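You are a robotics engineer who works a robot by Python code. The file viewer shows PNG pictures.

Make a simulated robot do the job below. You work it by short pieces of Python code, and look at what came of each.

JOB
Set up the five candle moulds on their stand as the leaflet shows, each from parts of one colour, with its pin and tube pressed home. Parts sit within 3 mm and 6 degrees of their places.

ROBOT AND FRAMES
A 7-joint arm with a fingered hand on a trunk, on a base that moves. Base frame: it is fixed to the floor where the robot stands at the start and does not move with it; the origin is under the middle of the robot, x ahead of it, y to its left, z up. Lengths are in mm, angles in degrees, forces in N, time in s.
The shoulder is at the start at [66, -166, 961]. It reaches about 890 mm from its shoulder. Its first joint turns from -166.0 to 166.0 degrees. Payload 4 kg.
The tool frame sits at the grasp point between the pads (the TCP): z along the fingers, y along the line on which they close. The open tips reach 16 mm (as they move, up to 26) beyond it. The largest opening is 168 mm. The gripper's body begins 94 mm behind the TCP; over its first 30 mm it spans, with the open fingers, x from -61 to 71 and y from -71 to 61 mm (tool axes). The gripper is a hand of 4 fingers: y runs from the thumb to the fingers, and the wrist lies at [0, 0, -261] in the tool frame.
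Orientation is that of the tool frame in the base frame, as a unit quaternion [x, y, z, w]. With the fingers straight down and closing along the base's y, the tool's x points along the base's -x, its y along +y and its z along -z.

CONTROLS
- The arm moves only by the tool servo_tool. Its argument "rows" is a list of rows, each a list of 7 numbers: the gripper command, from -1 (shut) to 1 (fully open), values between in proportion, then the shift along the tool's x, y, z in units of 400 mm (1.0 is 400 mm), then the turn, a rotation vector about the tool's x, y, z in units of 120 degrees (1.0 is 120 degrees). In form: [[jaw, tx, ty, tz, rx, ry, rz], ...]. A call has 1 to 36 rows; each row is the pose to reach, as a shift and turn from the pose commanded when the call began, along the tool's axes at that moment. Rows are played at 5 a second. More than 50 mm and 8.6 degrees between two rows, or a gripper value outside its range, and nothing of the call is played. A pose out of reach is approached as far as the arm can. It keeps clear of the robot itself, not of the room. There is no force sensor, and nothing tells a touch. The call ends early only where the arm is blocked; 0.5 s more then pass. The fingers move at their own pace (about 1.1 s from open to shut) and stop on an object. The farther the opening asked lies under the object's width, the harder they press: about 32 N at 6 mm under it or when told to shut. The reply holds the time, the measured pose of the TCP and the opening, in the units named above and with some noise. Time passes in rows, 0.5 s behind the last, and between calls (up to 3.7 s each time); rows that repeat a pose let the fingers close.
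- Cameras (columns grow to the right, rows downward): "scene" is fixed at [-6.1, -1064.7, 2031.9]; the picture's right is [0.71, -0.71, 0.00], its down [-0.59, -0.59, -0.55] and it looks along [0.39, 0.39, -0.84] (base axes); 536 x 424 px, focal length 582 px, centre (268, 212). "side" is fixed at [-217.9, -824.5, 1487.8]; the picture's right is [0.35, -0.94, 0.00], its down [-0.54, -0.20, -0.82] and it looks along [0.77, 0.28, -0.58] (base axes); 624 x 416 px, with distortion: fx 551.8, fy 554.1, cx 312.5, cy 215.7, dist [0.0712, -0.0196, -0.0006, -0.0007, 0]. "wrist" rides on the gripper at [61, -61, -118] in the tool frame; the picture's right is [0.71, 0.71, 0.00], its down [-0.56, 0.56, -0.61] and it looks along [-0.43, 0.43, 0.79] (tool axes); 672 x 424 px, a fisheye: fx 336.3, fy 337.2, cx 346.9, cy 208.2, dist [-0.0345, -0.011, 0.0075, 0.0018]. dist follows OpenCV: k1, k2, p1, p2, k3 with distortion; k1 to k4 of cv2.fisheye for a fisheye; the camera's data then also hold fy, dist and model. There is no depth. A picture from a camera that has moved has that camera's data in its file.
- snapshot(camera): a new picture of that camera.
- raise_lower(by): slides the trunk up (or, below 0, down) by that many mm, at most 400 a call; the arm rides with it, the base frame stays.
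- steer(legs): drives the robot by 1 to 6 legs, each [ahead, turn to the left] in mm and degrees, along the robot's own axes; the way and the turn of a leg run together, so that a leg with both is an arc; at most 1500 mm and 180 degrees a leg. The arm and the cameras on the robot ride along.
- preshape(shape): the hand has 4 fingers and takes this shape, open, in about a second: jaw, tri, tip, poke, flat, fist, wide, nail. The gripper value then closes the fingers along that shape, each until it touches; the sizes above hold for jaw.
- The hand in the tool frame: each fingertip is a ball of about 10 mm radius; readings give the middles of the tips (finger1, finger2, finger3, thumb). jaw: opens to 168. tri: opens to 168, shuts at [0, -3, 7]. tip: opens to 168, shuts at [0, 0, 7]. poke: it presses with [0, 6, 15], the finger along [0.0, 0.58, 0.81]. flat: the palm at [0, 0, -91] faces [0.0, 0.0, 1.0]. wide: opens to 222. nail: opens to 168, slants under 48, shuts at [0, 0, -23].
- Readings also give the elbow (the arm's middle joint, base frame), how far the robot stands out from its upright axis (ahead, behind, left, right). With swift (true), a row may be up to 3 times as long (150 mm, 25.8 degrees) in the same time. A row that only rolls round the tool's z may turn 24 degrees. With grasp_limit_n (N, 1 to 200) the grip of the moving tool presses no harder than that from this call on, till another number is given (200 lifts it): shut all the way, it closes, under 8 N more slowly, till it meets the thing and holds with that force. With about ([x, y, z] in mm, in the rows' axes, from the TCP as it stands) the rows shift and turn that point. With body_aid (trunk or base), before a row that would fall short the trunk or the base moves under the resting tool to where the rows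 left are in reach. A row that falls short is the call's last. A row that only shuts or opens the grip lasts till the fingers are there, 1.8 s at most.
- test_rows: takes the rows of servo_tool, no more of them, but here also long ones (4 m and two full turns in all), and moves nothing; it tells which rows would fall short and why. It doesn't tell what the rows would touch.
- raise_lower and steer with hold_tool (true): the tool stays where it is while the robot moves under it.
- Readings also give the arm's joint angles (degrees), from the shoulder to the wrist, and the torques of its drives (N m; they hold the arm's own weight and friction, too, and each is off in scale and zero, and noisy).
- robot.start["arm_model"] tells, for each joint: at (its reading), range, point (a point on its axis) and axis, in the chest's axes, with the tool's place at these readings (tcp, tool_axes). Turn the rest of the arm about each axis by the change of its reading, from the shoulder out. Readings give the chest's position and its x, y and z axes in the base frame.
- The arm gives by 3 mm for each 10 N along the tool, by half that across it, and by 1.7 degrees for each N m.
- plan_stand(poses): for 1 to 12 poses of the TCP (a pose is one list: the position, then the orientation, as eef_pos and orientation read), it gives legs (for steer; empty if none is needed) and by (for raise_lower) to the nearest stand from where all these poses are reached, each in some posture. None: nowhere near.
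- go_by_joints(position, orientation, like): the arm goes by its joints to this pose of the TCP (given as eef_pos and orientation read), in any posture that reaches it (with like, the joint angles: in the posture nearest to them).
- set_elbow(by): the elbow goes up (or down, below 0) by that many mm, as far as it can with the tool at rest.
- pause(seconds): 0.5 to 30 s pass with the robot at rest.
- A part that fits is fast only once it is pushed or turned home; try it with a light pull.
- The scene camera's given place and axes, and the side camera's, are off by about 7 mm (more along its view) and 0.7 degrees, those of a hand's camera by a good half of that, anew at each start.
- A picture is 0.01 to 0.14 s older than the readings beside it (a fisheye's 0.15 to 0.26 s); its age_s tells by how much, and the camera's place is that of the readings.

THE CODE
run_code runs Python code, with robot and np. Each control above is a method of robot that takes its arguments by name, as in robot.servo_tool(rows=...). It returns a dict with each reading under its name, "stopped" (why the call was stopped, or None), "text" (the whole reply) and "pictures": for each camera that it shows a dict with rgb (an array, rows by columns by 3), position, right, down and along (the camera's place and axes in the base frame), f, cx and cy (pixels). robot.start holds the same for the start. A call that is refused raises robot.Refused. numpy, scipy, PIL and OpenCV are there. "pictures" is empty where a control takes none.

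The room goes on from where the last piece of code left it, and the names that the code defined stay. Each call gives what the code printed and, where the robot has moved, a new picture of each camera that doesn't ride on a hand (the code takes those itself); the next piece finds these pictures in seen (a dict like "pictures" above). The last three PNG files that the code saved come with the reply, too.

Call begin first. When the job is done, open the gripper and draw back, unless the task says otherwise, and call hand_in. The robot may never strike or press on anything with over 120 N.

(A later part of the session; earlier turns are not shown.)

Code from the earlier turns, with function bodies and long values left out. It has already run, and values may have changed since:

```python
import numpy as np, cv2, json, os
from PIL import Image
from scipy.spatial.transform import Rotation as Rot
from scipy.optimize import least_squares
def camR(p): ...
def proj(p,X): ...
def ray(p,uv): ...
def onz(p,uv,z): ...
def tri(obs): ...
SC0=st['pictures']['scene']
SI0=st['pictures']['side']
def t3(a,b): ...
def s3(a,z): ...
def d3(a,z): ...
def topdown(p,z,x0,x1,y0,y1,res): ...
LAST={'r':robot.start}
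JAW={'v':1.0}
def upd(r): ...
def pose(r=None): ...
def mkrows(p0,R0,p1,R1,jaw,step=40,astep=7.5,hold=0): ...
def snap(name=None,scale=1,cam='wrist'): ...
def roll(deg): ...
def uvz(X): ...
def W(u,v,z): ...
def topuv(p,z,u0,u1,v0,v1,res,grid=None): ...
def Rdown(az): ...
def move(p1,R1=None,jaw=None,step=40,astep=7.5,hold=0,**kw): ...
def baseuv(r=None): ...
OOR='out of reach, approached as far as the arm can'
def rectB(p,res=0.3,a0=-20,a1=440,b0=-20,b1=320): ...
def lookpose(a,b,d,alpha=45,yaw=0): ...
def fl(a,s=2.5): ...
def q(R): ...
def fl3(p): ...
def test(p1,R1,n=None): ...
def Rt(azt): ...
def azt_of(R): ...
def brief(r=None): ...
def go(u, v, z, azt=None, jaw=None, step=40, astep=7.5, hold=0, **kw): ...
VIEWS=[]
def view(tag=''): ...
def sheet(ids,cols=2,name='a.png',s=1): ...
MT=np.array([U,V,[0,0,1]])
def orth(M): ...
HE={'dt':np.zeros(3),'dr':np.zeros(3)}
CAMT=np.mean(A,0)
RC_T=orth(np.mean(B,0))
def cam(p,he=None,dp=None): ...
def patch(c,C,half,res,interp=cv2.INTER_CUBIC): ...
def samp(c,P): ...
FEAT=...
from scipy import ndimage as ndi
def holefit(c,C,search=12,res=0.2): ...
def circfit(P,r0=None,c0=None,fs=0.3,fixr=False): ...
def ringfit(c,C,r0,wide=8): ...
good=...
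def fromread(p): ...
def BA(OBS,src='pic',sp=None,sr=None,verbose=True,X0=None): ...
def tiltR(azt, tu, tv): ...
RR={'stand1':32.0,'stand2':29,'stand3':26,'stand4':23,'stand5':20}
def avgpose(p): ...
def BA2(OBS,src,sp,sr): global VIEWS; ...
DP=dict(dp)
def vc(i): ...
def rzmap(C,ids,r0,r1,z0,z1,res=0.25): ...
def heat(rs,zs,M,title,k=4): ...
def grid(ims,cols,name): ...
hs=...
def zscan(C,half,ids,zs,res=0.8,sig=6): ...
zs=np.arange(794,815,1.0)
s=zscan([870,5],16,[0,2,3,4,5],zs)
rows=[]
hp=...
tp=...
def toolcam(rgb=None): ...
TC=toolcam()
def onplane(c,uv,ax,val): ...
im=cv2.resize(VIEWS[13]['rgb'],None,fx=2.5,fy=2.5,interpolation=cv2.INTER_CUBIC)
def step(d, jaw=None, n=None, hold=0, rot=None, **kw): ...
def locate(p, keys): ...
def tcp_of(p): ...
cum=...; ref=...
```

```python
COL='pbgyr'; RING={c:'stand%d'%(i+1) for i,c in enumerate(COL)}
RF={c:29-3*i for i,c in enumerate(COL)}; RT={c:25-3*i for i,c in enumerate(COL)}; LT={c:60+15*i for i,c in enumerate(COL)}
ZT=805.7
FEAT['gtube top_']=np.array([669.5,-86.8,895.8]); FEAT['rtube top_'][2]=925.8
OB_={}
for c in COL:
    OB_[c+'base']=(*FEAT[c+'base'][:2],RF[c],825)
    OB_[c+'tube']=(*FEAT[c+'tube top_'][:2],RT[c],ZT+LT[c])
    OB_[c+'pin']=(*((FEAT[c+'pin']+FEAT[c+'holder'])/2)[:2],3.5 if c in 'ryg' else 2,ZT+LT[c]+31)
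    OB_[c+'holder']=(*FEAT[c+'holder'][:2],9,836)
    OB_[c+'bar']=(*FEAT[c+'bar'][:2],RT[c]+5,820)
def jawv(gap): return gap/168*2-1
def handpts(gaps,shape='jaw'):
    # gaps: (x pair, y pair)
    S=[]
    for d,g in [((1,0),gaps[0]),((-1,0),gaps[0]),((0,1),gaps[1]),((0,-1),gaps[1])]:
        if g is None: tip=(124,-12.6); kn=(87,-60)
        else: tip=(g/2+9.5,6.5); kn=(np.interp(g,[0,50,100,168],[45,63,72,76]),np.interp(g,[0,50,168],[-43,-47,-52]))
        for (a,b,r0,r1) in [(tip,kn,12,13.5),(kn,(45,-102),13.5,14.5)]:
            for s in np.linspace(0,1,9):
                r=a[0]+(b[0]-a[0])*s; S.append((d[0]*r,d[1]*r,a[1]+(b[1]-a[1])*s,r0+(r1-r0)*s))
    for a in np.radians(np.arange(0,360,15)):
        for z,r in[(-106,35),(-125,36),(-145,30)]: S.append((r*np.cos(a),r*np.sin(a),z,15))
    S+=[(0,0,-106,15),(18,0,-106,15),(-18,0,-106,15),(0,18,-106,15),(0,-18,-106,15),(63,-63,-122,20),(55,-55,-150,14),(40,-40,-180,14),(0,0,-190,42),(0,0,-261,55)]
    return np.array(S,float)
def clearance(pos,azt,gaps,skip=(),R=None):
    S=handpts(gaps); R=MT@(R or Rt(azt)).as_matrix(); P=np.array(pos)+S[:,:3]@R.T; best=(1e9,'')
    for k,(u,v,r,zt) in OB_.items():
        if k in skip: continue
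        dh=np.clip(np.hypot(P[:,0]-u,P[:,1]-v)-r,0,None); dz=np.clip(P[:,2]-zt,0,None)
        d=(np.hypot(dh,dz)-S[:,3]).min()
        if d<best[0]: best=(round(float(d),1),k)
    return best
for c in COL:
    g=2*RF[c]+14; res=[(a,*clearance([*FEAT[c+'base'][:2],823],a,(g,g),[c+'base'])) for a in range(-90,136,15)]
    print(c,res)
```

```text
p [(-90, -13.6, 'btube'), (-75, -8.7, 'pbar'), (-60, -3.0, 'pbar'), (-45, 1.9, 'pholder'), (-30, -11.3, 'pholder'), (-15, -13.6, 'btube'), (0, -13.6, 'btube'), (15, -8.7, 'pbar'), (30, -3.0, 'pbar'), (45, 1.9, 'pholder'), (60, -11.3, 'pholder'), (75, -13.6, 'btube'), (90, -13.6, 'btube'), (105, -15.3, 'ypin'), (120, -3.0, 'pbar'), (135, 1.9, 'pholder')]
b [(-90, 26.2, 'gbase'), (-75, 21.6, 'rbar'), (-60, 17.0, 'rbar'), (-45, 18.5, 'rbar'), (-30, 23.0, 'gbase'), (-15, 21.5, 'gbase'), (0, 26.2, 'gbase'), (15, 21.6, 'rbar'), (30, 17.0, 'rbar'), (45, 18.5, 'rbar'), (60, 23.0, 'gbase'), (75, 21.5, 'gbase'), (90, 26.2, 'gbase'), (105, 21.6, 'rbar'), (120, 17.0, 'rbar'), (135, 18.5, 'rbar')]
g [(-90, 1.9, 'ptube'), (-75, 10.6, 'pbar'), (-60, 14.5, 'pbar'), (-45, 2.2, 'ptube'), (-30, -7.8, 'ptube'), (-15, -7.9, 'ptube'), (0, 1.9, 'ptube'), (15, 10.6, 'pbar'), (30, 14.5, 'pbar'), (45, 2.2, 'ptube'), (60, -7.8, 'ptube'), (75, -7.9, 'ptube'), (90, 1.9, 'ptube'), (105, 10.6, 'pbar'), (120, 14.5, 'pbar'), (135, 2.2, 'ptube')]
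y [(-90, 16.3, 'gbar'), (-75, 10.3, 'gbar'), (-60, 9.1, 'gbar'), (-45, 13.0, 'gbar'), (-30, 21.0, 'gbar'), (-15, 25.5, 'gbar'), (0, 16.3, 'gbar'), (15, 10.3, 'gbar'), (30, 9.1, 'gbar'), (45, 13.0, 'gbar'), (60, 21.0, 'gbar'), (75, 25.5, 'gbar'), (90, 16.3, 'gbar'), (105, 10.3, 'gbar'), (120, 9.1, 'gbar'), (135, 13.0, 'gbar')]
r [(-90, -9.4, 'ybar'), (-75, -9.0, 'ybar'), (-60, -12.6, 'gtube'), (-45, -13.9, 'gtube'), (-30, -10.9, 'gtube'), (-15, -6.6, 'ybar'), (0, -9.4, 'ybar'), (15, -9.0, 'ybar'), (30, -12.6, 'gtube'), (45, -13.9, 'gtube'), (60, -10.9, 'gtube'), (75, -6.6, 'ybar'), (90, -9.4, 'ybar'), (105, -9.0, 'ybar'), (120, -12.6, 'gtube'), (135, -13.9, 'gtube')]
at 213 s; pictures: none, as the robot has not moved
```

```python
def satmap(im):
    im=im.astype(float); return (im.max(2)-im.min(2))/(im.max(2)+8)
BAR={}; ims_=[]
for c in COL:
    k=c+'bar'; ids=[i for i in good[k] if (i,k) not in[(3,'rbar'),(6,'bbar'),(0,'rbar'),(0,'ybar'),(3,'bbar')]] 
    if c=='b': ids=[1,5,6]
    Ps=[patch(vc(i),FEAT[k],36,0.15) for i in ids]
    ms=[]
    for P in Ps:
        n=P.shape[0]//2; Pf=P.astype(float); yy,xx=np.mgrid[:P.shape[0],:P.shape[1]]; rr=np.hypot(yy-n,xx-n)*.15
        ch=Pf/(Pf.sum(2,keepdims=True)+5); ref=np.median(ch[(rr>4.5)&(rr<5.5)],0); bg=np.median(ch[rr>33],0)
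        ms.append(((ch-bg)@(ref-bg))/((ref-bg)@(ref-bg)))
    m=(np.min(ms,0)>0.5)|(rr<4.5); lab,_=ndi.label(m); m=lab==lab[n,n]
    (cx,cy),(w,h),ang=cv2.minAreaRect(np.argwhere(m)[:,::-1].astype(np.float32))
    Q=np.argwhere(m).astype(float); Q-=Q.mean(0); ev,evec=np.linalg.eigh(Q.T@Q/len(Q)); d=evec[:,1]
    a=np.degrees(np.arctan2(d[1],d[0]))%180; BAR[c]=a
    print(c,'L,W',np.sqrt(12*ev[::-1])*.15,'rect',w*.15,h*.15,'az',a,'ctr',(n-cy)*.15,(n-cx)*.15)
    ims_.append(np.mean(Ps,0).astype(np.uint8))
grid(ims_,3,'a.png')
for c in COL:
    OB_.pop(c+'bar',None); d=np.array([np.cos(np.radians(BAR[c])),np.sin(np.radians(BAR[c]))])
    for j,s in enumerate(np.linspace(-1,1,7)): OB_[c+'bar%d'%j]=(*(FEAT[c+'bar'][:2]+d*s*(RT[c]-0.5)),7.5,820)
for c in 'pgr':
    g=2*RF[c]+12; res=[(a,*clearance([*FEAT[c+'base'][:2],823],a,(g,g),[c+'base'])) for a in range(-90,95,5)]
    print(c,[x for x in res if x[1]>-3])
```

```text
p L,W [58.43 14.84] rect 15.250027084350585 59.43902893066406 az 161.86045047775397 ctr -0.1070526123046875 -0.07268600463867188
b L,W [48.98 18.57] rect 52.85184173583984 20.629783630371094 az 60.26854641661665 ctr -2.790156555175781 1.2900741577148438
g L,W [44.44 13.75] rect 46.07965393066406 14.262325286865234 az 64.85410103854257 ctr 0.05326766967773437 -0.1547515869140625
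y L,W [41.37 16.11] rect 42.67788848876953 17.007254791259765 az 35.2026756666541 ctr -0.27382736206054686 -0.026678466796874998
r L,W [34.75 14.32] rect 35.49443893432617 14.8247989654541 az 52.40658068257734 ctr -0.048779296874999996 -0.3775520324707031
p [(-70, 1.7, 'btube'), (-65, 7.5, 'btube'), (-60, 13.0, 'btube'), (-55, 10.0, 'pholder'), (-50, 6.0, 'pholder'), (-45, 1.8, 'pholder'), (-40, -2.5, 'pholder'), (20, 1.7, 'btube'), (25, 7.5, 'btube'), (30, 13.0, 'btube'), (35, 10.0, 'pholder'), (40, 6.0, 'pholder'), (45, 1.8, 'pholder'), (50, -2.5, 'pholder')]
g [(-90, 2.0, 'ptube'), (-85, 6.9, 'ptube'), (-80, 12.1, 'ptube'), (-75, 13.7, 'pbar0'), (-70, 13.2, 'pbar0'), (-65, 13.5, 'pbar0'), (-60, 14.5, 'pbar0'), (-55, 12.6, 'ptube'), (-50, 7.3, 'ptube'), (-45, 2.4, 'ptube'), (-40, -2.0, 'ptube'), (-5, -2.3, 'ptube'), (0, 2.0, 'ptube'), (5, 6.9, 'ptube'), (10, 12.1, 'ptube'), (15, 13.7, 'pbar0'), (20, 13.2, 'pbar0'), (25, 13.5, 'pbar0'), (30, 14.5, 'pbar0'), (35, 12.6, 'ptube'), (40, 7.3, 'ptube'), (45, 2.4, 'ptube'), (50, -2.0, 'ptube'), (85, -2.3, 'ptube'), (90, 2.0, 'ptube')]
r [(-70, -2.1, 'gtube'), (20, -2.1, 'gtube')]
at 213 s; pictures: a.png
```

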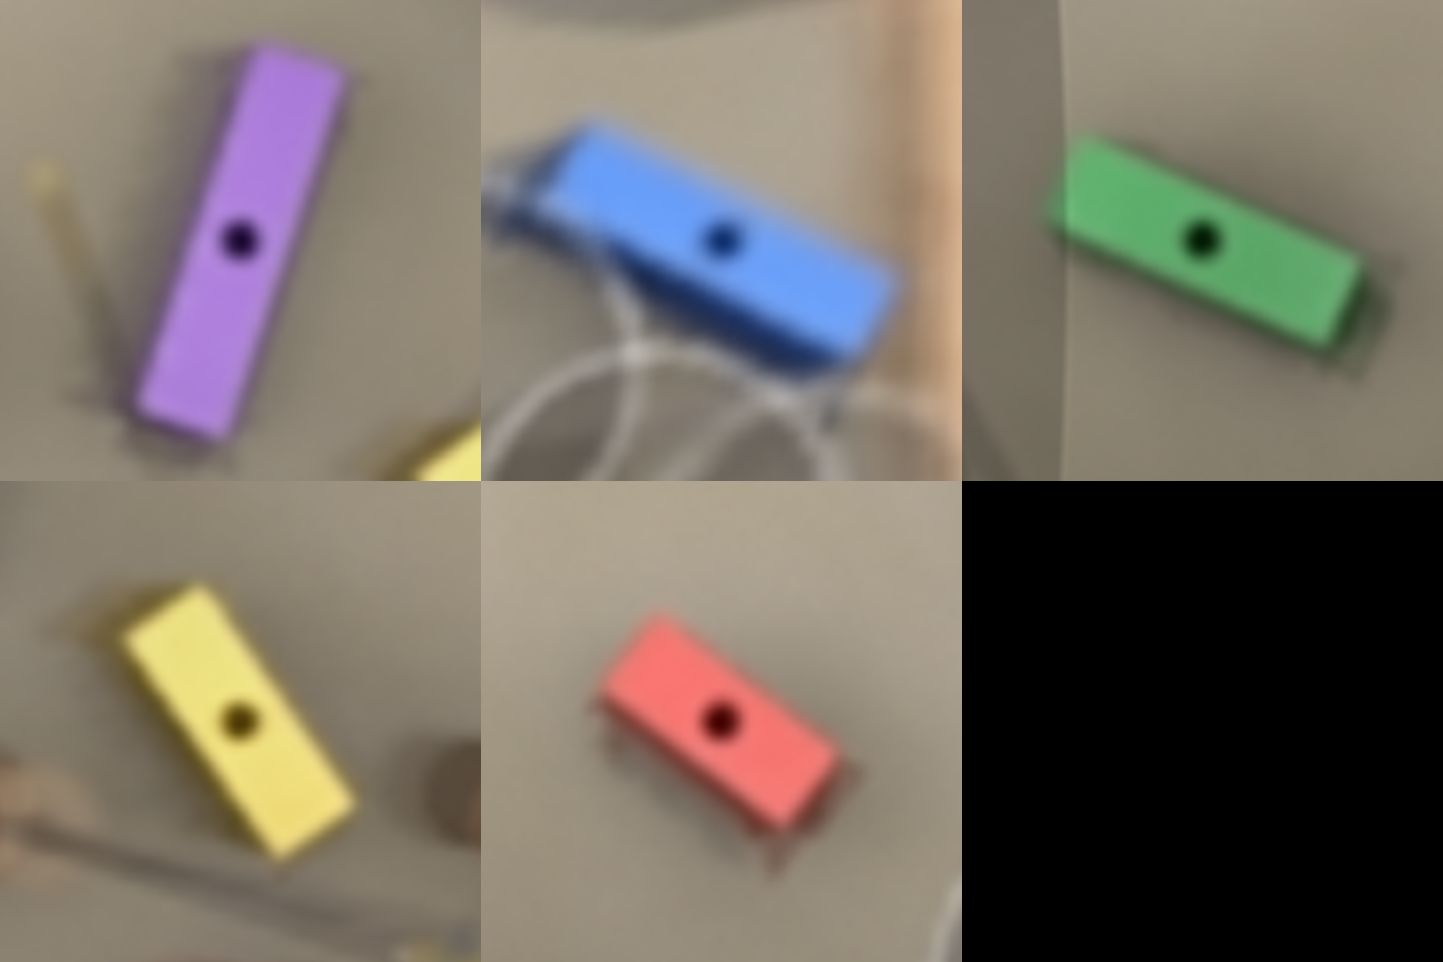

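```python
def crop(p,X,half=90,s=4,marks=()):
    c=vc(p); uv=proj(c,X)[0]; 
    M=np.array([[s,0,half*s-uv[0]*s],[0,s,half*s-uv[1]*s]],float)
    im=cv2.warpAffine(p['rgb'],M,(2*half*s,2*half*s),flags=cv2.INTER_CUBIC)
    for P,colr in marks:
        q=proj(c,P)@M[:,:2].T+M[:,2]
        for x,y in q: cv2.circle(im,(int(round(x)),int(round(y))),1,colr,-1)
    return im
def circ(C,r,n=60):
    th=np.linspace(0,2*np.pi,n,endpoint=False); return np.array(C)+r*np.stack([np.cos(th),np.sin(th),0*th],1)
def full(p,name='a.png',s=2):
    Image.fromarray(cv2.resize(p['rgb'],None,fx=s,fy=s,interpolation=cv2.INTER_CUBIC)).save(name)
def level(azt=None):
    # correct the tool's tilt (and turn) from the last view's pose
    t,Rw=tcp_of(VIEWS[-1]); a=azt_of(Rot.from_matrix(MT.T@Rw)) if azt is None else azt
    return np.degrees((Rot.from_matrix(MT@Rt(a).as_matrix())*Rot.from_matrix(Rw).inv()).as_rotvec())
def over_hole(k,z,azt=None,search=4,show=True):
    p=view(k); X,qq=holefit(vc(p),FEAT[k],search); t,Rw=tcp_of(p)
    d=np.array([X[0]-t[0],X[1]-t[1],z-t[2]]); rot=level(azt)
    print(' view',p['id'],'hole-map',(X-FEAT[k])[:2],'q %.2f'%qq,'tcp',t,'need',d,'rot',rot)
    return p,X,d,rot
c='b'; k=c+'base'; g=2*RF[c]+14
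go(640,-400,1010,-20); go(FEAT[k][0]-30,FEAT[k][1]-10,1000,0,jaw=jawv(g)); go(*FEAT[k][:2],880,0); brief()
p,X,d,rot=over_hole(k,850,0)
step(d,rot=rot); p,X,d,rot=over_hole(k,850,0); print(p['r']['fingertips'],p['r']['finger_gap'])
full(p)
```

```text
t 219.3 uvz [954.78  28.96 878.7 ] tilt [0.32 0.06] azt 0.2 gap 65.7 J [16.8, -36.4, 55.4, 58.6, 0.0, 65.8, 19.7] trunk 1.0  
 view 34 hole-map [0.32 0.61] q 0.59 tcp [954.92  28.43 878.19] need [ -0.93   1.36 -28.19] rot [-0.08  0.31 -0.19]
Traceback (most recent call last):
  File "code41", line 26, in <module>
    step(d,rot=rot); p,X,d,rot=over_hole(k,850,0); print(p['r']['fingertips'],p['r']['finger_gap'])
                               ~~~~~~~~~^^^^^^^^^
  File "code41", line 20, in over_hole
    d=np.array([X[0]-t[0],X[1]-t[1],z-t[2]]); rot=level(azt)
                ~^^^
TypeError: 'NoneType' object is not subscriptable
at 221 s; pictures: scene, side
```

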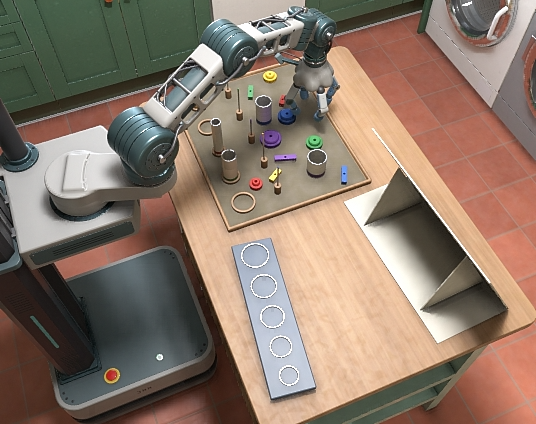

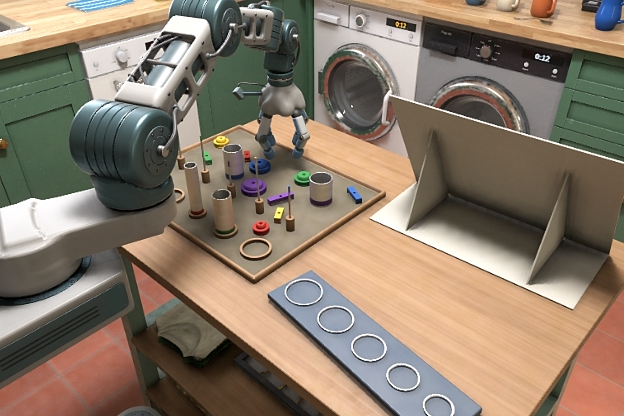

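```python
sheet([34,35],1,'a.png',1.8)
for i in (34,35): print(VIEWS[i]['r'])
print(LAST['r']['text'])
def big(pic,box,s):
    x0,y0,x1,y1=box; return cv2.resize(pic['rgb'][y0:y1,x0:x1],None,fx=s,fy=s,interpolation=cv2.INTER_CUBIC)
grid([big(SC0,(220,50,360,190),5),big(seen['scene'],(220,50,360,190),5),big(SI0,(200,90,340,230),5),big(seen['side'],(200,90,340,230),5)],2,'b.png')
```

```text
{'stopped': None, 'time': 219.8, 'eef_pos': [891.5, -343.2, 878.4], 'orientation': [0.832, 0.555, 0.002, 0.002], 'finger_gap': 65.7, 'shape': 'jaw', 'fingertips': [[42.3, -0.2, 6.8], [-0.3, 42.1, 6.7], [-42.5, -0.2, 7.3], [0.1, -43.0, 7.3]], 'joint angles': [16.9, -36.6, 55.2, 58.8, 0.0, 65.6, 19.7], 'joint torques': [0.0, 0.62, -18.07, -6.66, 0.02, 0.07, 0.07], 'elbow': [611.8, -329.4, 1222.6], 'trunk travel left (down, up)': [-589.0, 1.0], 'robot x, y, heading': [195.0, -189.5, -22.5], 'stands out': [788.0, 263.0, 267.0, 267.0], 'chest position': [194.4, -187.7, 1103.6], 'chest axes': [[0.9232, -0.3842, -0.0001], [0.3842, 0.9232, -0.0001], [0.0002, 0.0001, 1.0]]}
{'stopped': None, 'time': 221.2, 'eef_pos': [892.0, -340.3, 850.7], 'orientation': [0.833, 0.554, -0.002, 0.003], 'finger_gap': 65.7, 'shape': 'jaw', 'fingertips': [[42.3, -0.2, 6.8], [-0.3, 42.1, 6.7], [-42.5, -0.2, 7.3], [0.1, -43.0, 7.3]], 'joint angles': [18.5, -39.1, 59.5, 57.0, 0.9, 63.5, 19.9], 'joint torques': [0.13, 0.73, -18.3, -6.62, -0.07, 0.06, 0.1], 'elbow': [622.6, -331.2, 1204.6], 'trunk travel left (down, up)': [-589.0, 1.0], 'robot x, y, heading': [195.0, -189.5, -22.5], 'stands out': [787.0, 263.0, 267.0, 267.0], 'chest position': [194.5, -187.7, 1105.6], 'chest axes': [[0.9232, -0.3842, -0.0001], [0.3842, 0.9232, -0.0001], [0.0001, 0.0001, 1.0]]}
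time: 221.2
eef_pos: [892.0, -340.3, 850.7]
orientation: [0.833, 0.554, -0.002, 0.003]
finger_gap: 65.7
shape: jaw
fingertips: [[42.3, -0.2, 6.8], [-0.3, 42.1, 6.7], [-42.5, -0.2, 7.3], [0.1, -43.0, 7.3]]
joint angles: [18.5, -39.1, 59.5, 57.0, 0.9, 63.5, 19.9]
joint torques: [0.13, 0.73, -18.3, -6.62, -0.07, 0.06, 0.1]
elbow: [622.6, -331.2, 1204.6]
trunk travel left (down, up): [-589.0, 1.0]
robot x, y, heading: [195.0, -189.5, -22.5]
stands out: [787.0, 263.0, 267.0, 267.0]
chest position: [194.5, -187.7, 1105.6]
chest axes: [[0.9232, -0.3842, -0.0001], [0.3842, 0.9232, -0.0001], [0.0001, 0.0001, 1.0]]
at 221 s; pictures: a.png, b.png
```

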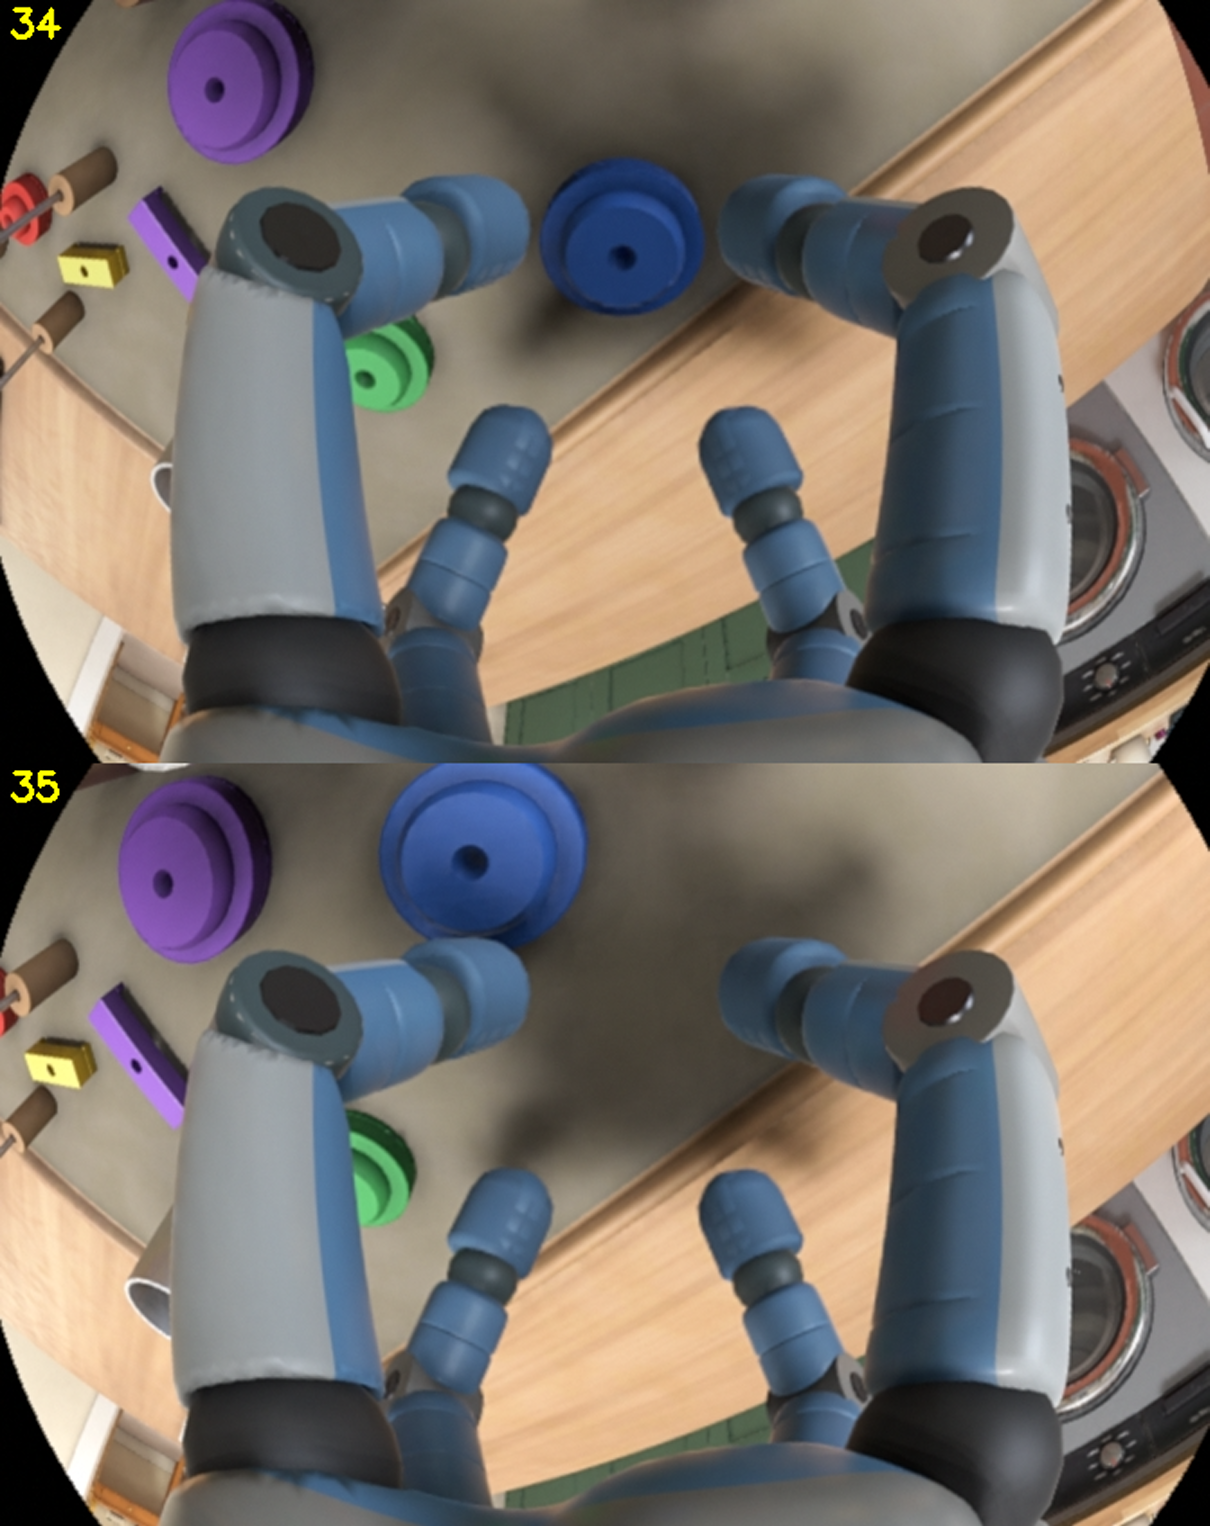

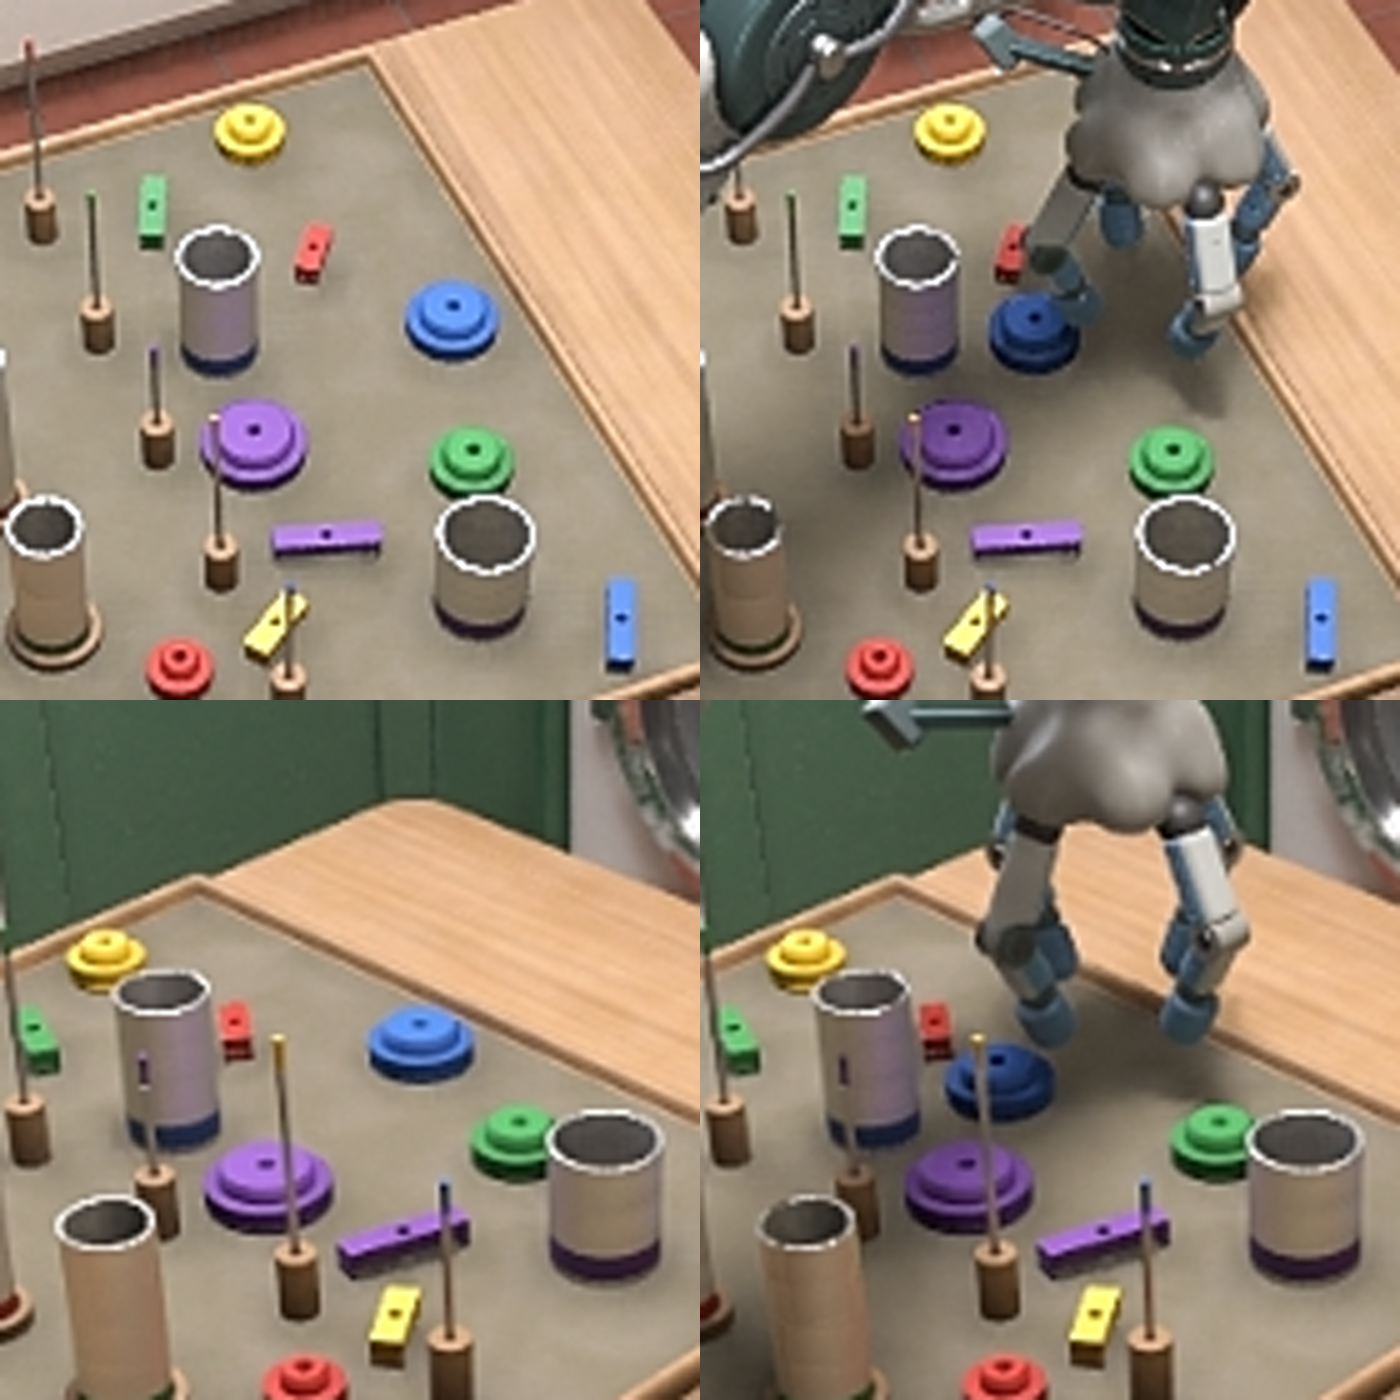

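```python
p=VIEWS[35]; c_=vc(p)
X=onz(c_,(470/1.8,(861-763)/1.8),825.2); X,qq=holefit(c_,X,4); print(X,qq)
FEAT['bbase']=X; OB_['bbase']=(*X[:2],26,825)
def diffcheck(name='d.png',ref=None):
    out=[]
    for cam_ in('scene','side'):
        a=snap(cam=cam_)['rgb']; out.append(a)
    return out
g=2*26+12
print([(a,*clearance([*X[:2],823],a,(g,g),['bbase'])) for a in range(-45,50,5)])
step([0,0,60]); p=view('relook'); 
for k in['bbase','pbase','gbase','pbar','ybar','rbar']:
    Y,qq=holefit(vc(p),FEAT[k],5); print(k,None if Y is None else (Y-FEAT[k])[:2],qq)
full(p)
```

```text
[888.72  46.91 825.2 ] 0.6410229266850371
[(-45, -3.8, 'btube'), (-40, -9.3, 'btube'), (-35, -13.6, 'btube'), (-30, -13.6, 'btube'), (-25, -13.6, 'btube'), (-20, -13.6, 'btube'), (-15, -13.6, 'btube'), (-10, -13.6, 'btube'), (-5, -13.6, 'btube'), (0, -13.6, 'btube'), (5, -11.6, 'btube'), (10, -6.1, 'btube'), (15, -1.2, 'rbar0'), (20, 2.6, 'rbar0'), (25, 6.3, 'rbar0'), (30, 7.8, 'pbase'), (35, 6.2, 'btube'), (40, 1.4, 'btube'), (45, -3.8, 'btube')]
bbase [ 0.19 -0.04] 0.5780734111475127
pbase [0.81 0.45] 0.6069905349256183
gbase [0.45 0.87] 0.5821567686834719
pbar [2.78 0.27] 0.5886102305227225
ybar [0.81 0.64] 0.49705701805293423
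rbar None 0
at 223 s; pictures: scene, side, a.png
```

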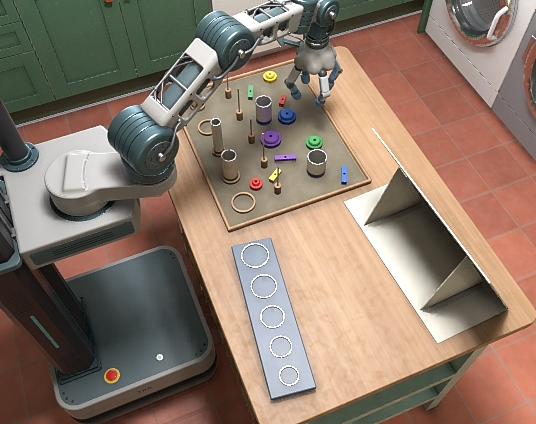

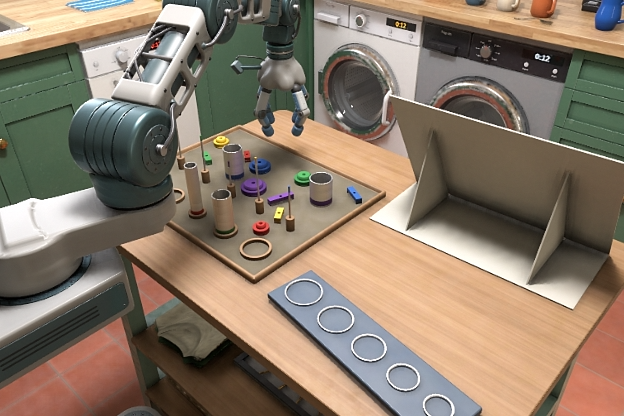

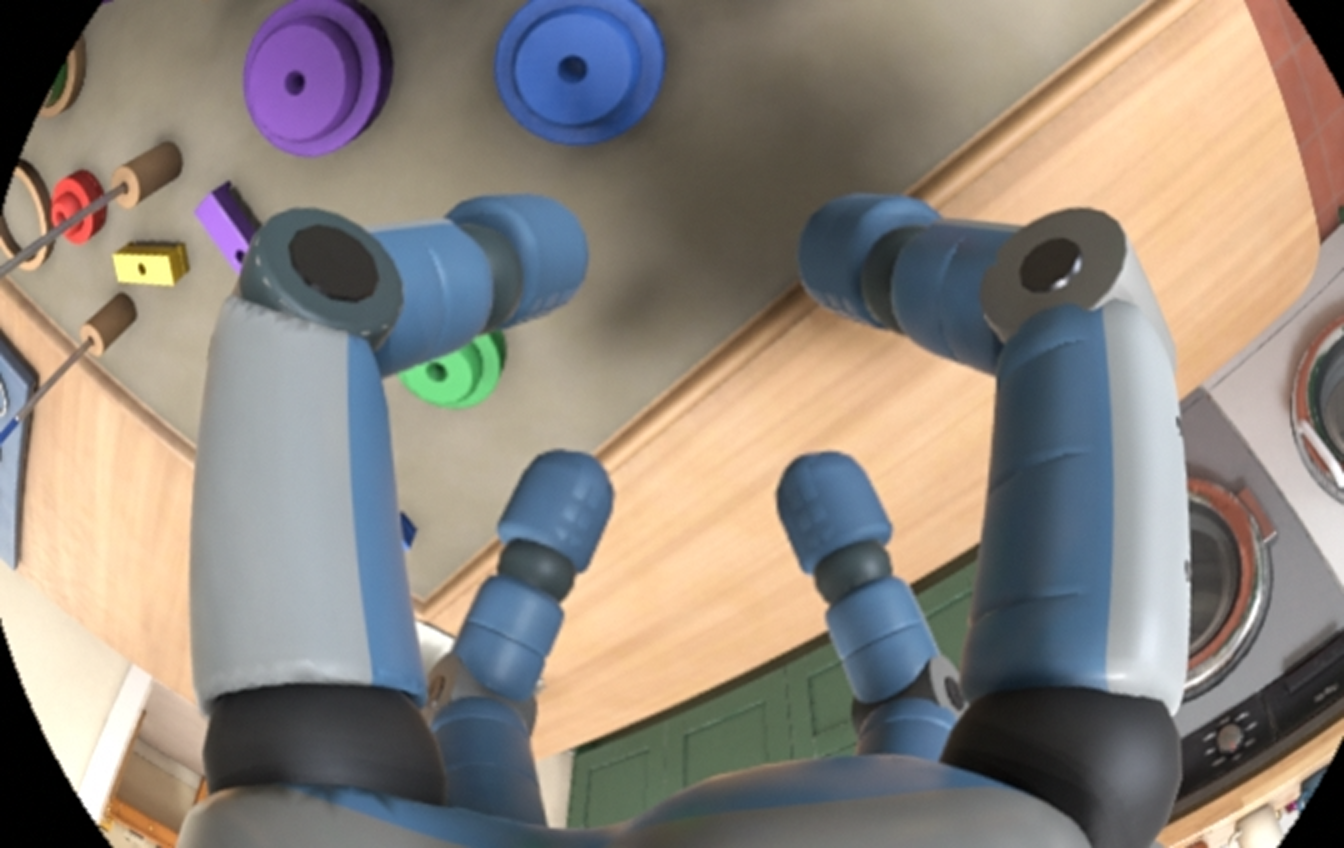

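```python
c='b'; k='bbase'; g=2*RF[c]+12
go(*FEAT[k][:2],915,29,jaw=jawv(g))
p,X,d,rot=over_hole(k,875,29); step(d,rot=rot,n=2)
p,X,d,rot=over_hole(k,848,29); step(d,rot=rot,n=2)
p,X,d,rot=over_hole(k,848,29); print(p['r']['fingertips'],p['r']['finger_gap'])
full(p)
```

```text
view 37 hole-map [1.46 1.19] q 0.71 tcp [889.85  47.23 915.86] need [  0.33   0.87 -40.86] rot [ 0.02  0.02 -0.14]
 view 38 hole-map [ 0.26 -0.04] q 0.72 tcp [888.87  46.28 874.77] need [  0.11   0.58 -26.77] rot [-0.03 -0.03 -0.11]
 view 39 hole-map [-0.18  0.5 ] q 0.70 tcp [888.5   46.85 846.93] need [0.04 0.56 1.07] rot [-0.02  0.01 -0.13]
[[42.3, -0.2, 6.8], [-0.3, 42.1, 6.7], [-41.0, -0.2, 7.3], [-0.4, -42.2, 6.7]] 63.7
at 227 s; pictures: scene, side, a.png
```

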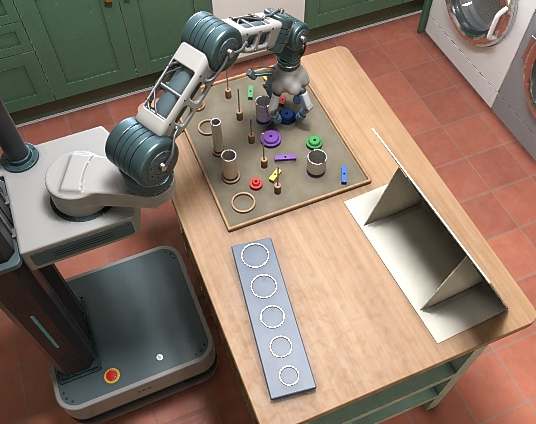

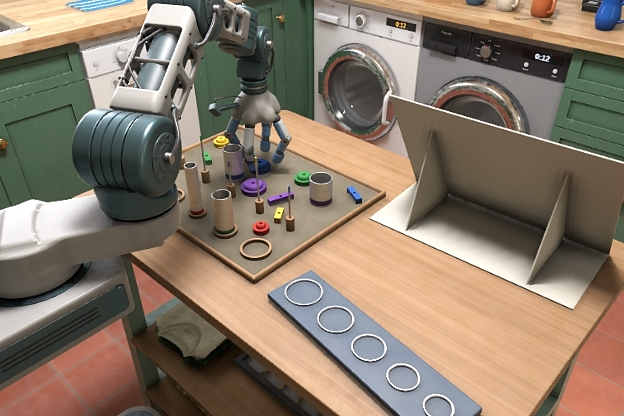

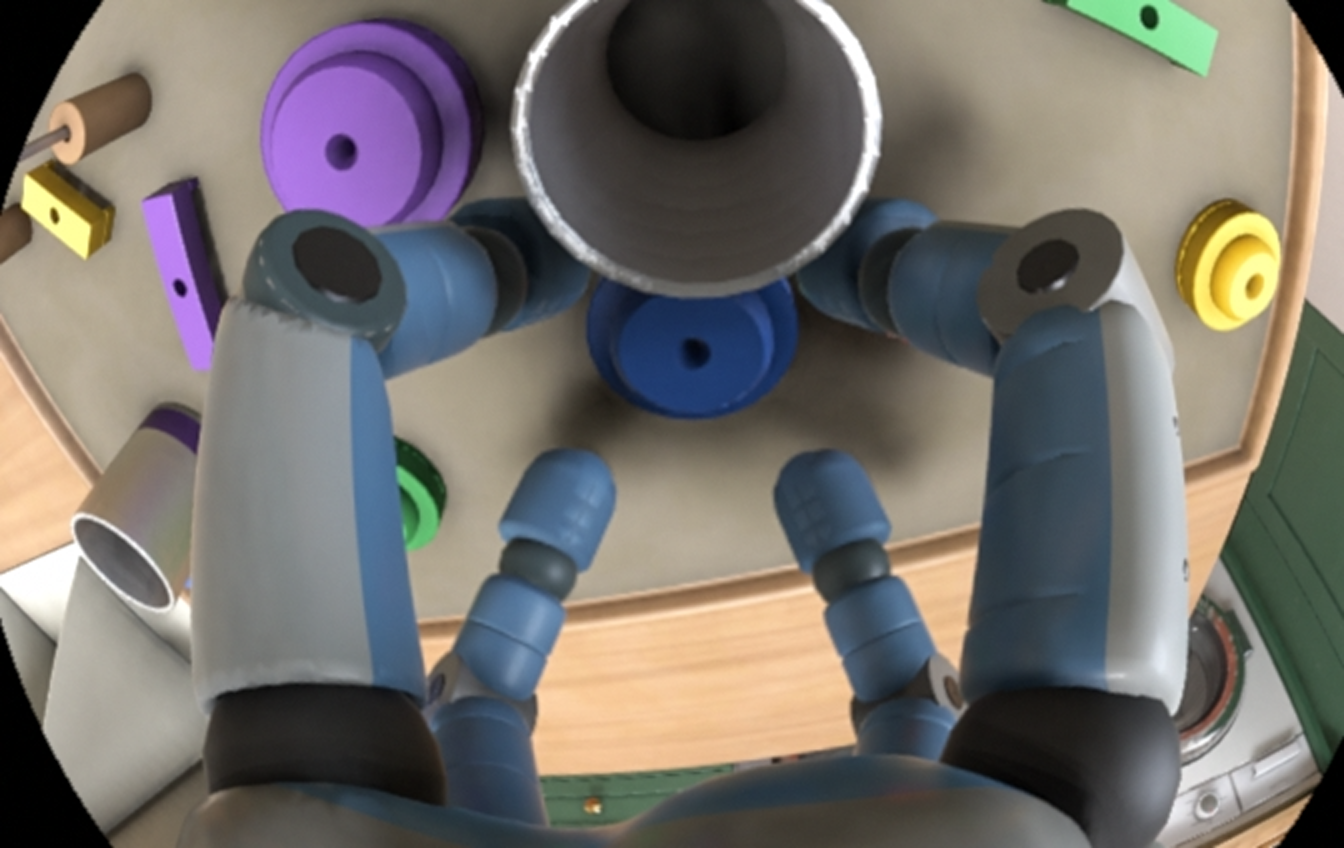

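```python
def stat(r=None):
    r=r or LAST['r']; print('  z %.1f'%r['eef_pos'][2],'gap',r['finger_gap'],'tips',r['fingertips'],'tq',r['joint torques'][2:6],r['stopped'] or '')
step([0,0.5,-18],n=3); stat()
for i in range(3): step([0,0,-2]); stat()
p=view(); print(tcp_of(p)[0]); stat()
full(p)
```

```text
z 830.0 gap 63.7 tips [[42.3, -0.2, 6.8], [-0.3, 42.1, 6.7], [-41.0, -0.2, 7.3], [-0.4, -42.2, 6.7]] tq [-17.0, -6.06, 0.1, 0.01] 
  z 828.0 gap 63.7 tips [[42.3, -0.2, 6.8], [-0.3, 42.1, 6.7], [-41.0, -0.2, 7.3], [-0.4, -42.2, 6.7]] tq [-16.52, -6.21, 0.03, 0.01] 
  z 826.1 gap 63.7 tips [[42.3, -0.2, 6.8], [-0.3, 42.1, 6.7], [-41.0, -0.2, 7.3], [-0.4, -42.2, 6.7]] tq [-16.75, -6.24, 0.05, 0.02] 
  z 824.2 gap 63.7 tips [[42.3, -0.2, 6.8], [-0.3, 42.1, 6.7], [-41.0, -0.2, 7.3], [-0.4, -42.2, 6.7]] tq [-16.74, -6.2, 0.05, 0.02] 
[889.52  47.65 824.26]
  z 824.2 gap 63.7 tips [[42.3, -0.2, 6.8], [-0.3, 42.1, 6.7], [-41.0, -0.2, 7.3], [-0.4, -42.2, 6.7]] tq [-17.08, -6.1, 0.06, 0.12]
at 230 s; pictures: scene, side, a.png
```

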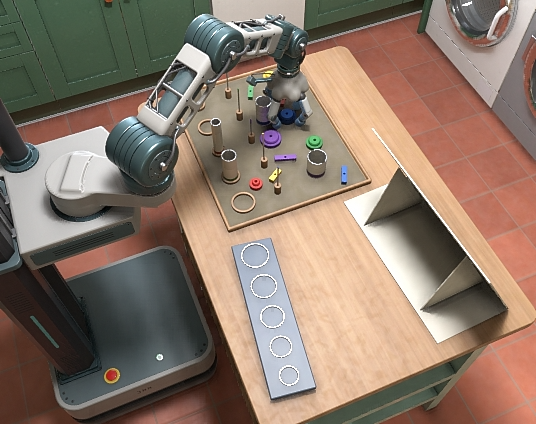

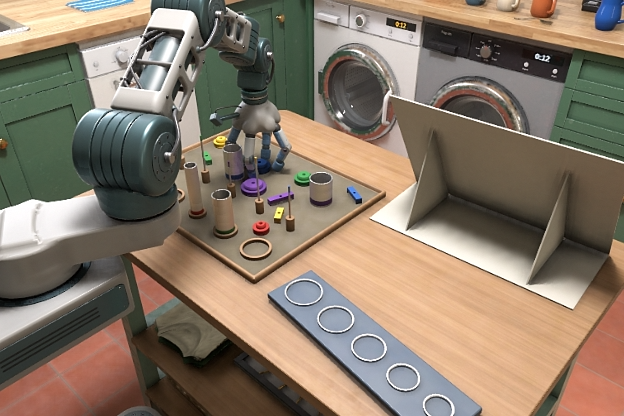

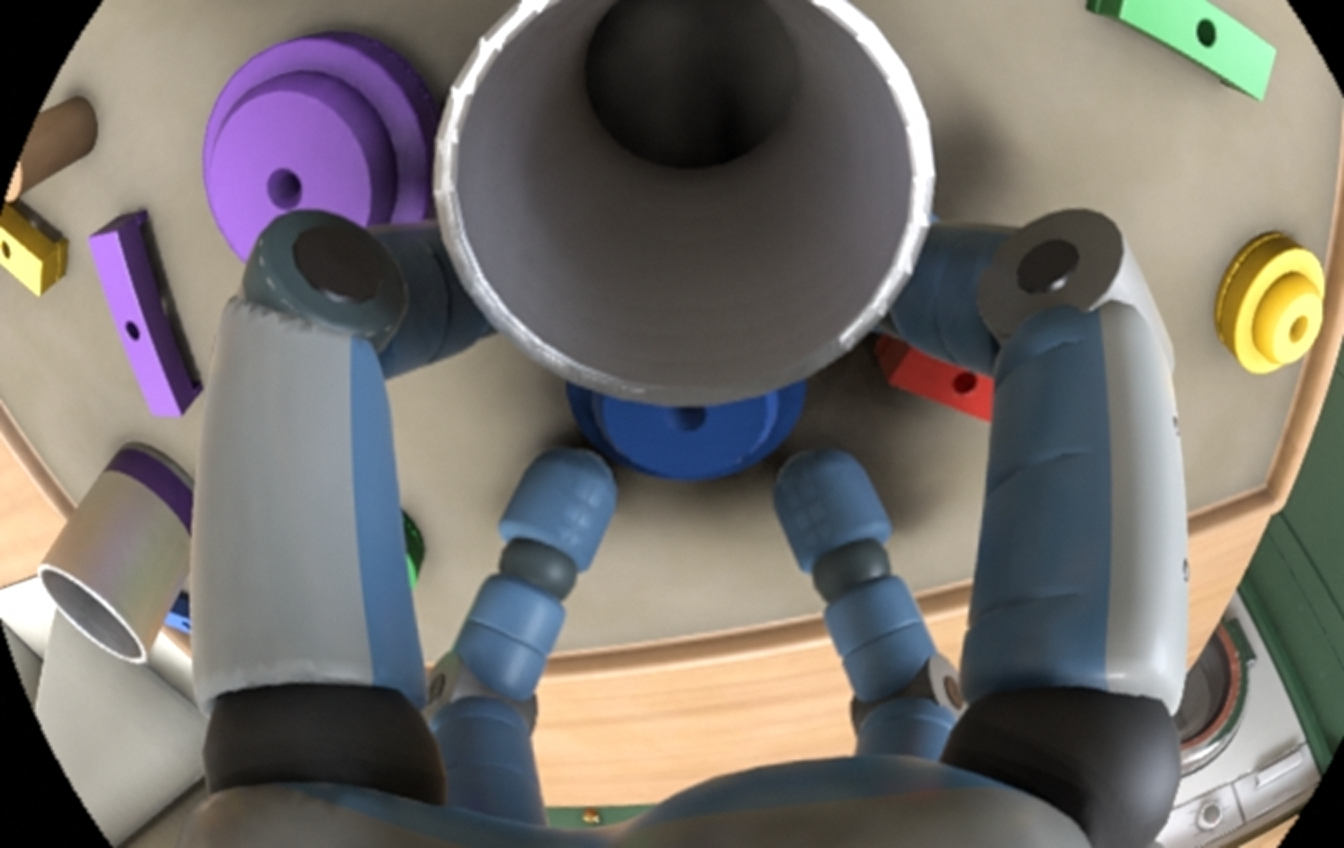

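```python
step([-0.6,-0.4,-1]); stat()
def grip(gap,lim=None,hold=1):
    kw={} if lim is None else {'grasp_limit_n':lim}
    JAW['v']=float(max(-1,jawv(gap)))
    r=upd(robot.servo_tool(rows=[[JAW['v'],0,0,0,0,0,0]]*(1+hold),**kw)); stat(r); return r
r=grip(2*26-10,10); print(r['text'])
step([0,0,8],n=2); stat()
step([0,0,32],n=3); stat()
p=view('held'); stat(); full(p)
```

```text
z 823.7 gap 63.7 tips [[42.3, -0.2, 6.8], [-0.3, 42.1, 6.7], [-41.0, -0.2, 7.3], [-0.4, -42.2, 6.7]] tq [-16.18, -5.39, 0.15, 0.25] 
  z 822.1 gap 51.5 tips [[32.2, 0.1, 5.7], [0.0, 32.1, 4.7], [-31.8, 0.3, 5.5], [0.6, -33.2, 5.2]] tq [-17.18, -6.53, -0.05, 0.11] 
time: 231.8
eef_pos: [837.5, -299.6, 822.1]
orientation: [0.667, 0.745, 0.0, 0.0]
finger_gap: 51.5
shape: jaw
fingertips: [[32.2, 0.1, 5.7], [0.0, 32.1, 4.7], [-31.8, 0.3, 5.5], [0.6, -33.2, 5.2]]
joint angles: [26.6, -53.5, 53.2, 74.6, 0.0, 52.2, -2.0]
joint torques: [-0.44, 0.73, -17.18, -6.53, -0.05, 0.11, 0.13]
elbow: [589.2, -321.0, 1231.2]
joints allow a turn about the tool's z of: [180.0, -170.0]
trunk travel left (down, up): [-589.0, 1.0]
robot x, y, heading: [195.0, -189.5, -22.5]
stands out: [712.0, 263.0, 267.0, 267.0]
chest position: [194.9, -188.9, 1102.6]
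chest axes: [[0.9232, -0.3843, -0.0001], [0.3843, 0.9232, 0.0], [0.0001, 0.0, 1.0]]
  z 830.5 gap 51.5 tips [[32.2, 0.1, 5.7], [0.0, 32.1, 4.7], [-31.8, 0.3, 5.5], [0.6, -33.2, 5.2]] tq [-17.09, -6.04, 0.05, 0.17] 
  z 865.0 gap 51.5 tips [[32.2, 0.1, 5.7], [0.0, 32.1, 4.7], [-31.8, 0.3, 5.5], [0.6, -33.2, 5.2]] tq [-17.16, -6.24, 0.09, 0.14] 
  z 865.0 gap 51.5 tips [[32.2, 0.1, 5.7], [0.0, 32.1, 4.7], [-31.8, 0.3, 5.5], [0.6, -33.2, 5.2]] tq [-16.69, -6.57, 0.05, 0.08]
at 234 s; pictures: scene, side, a.png
```

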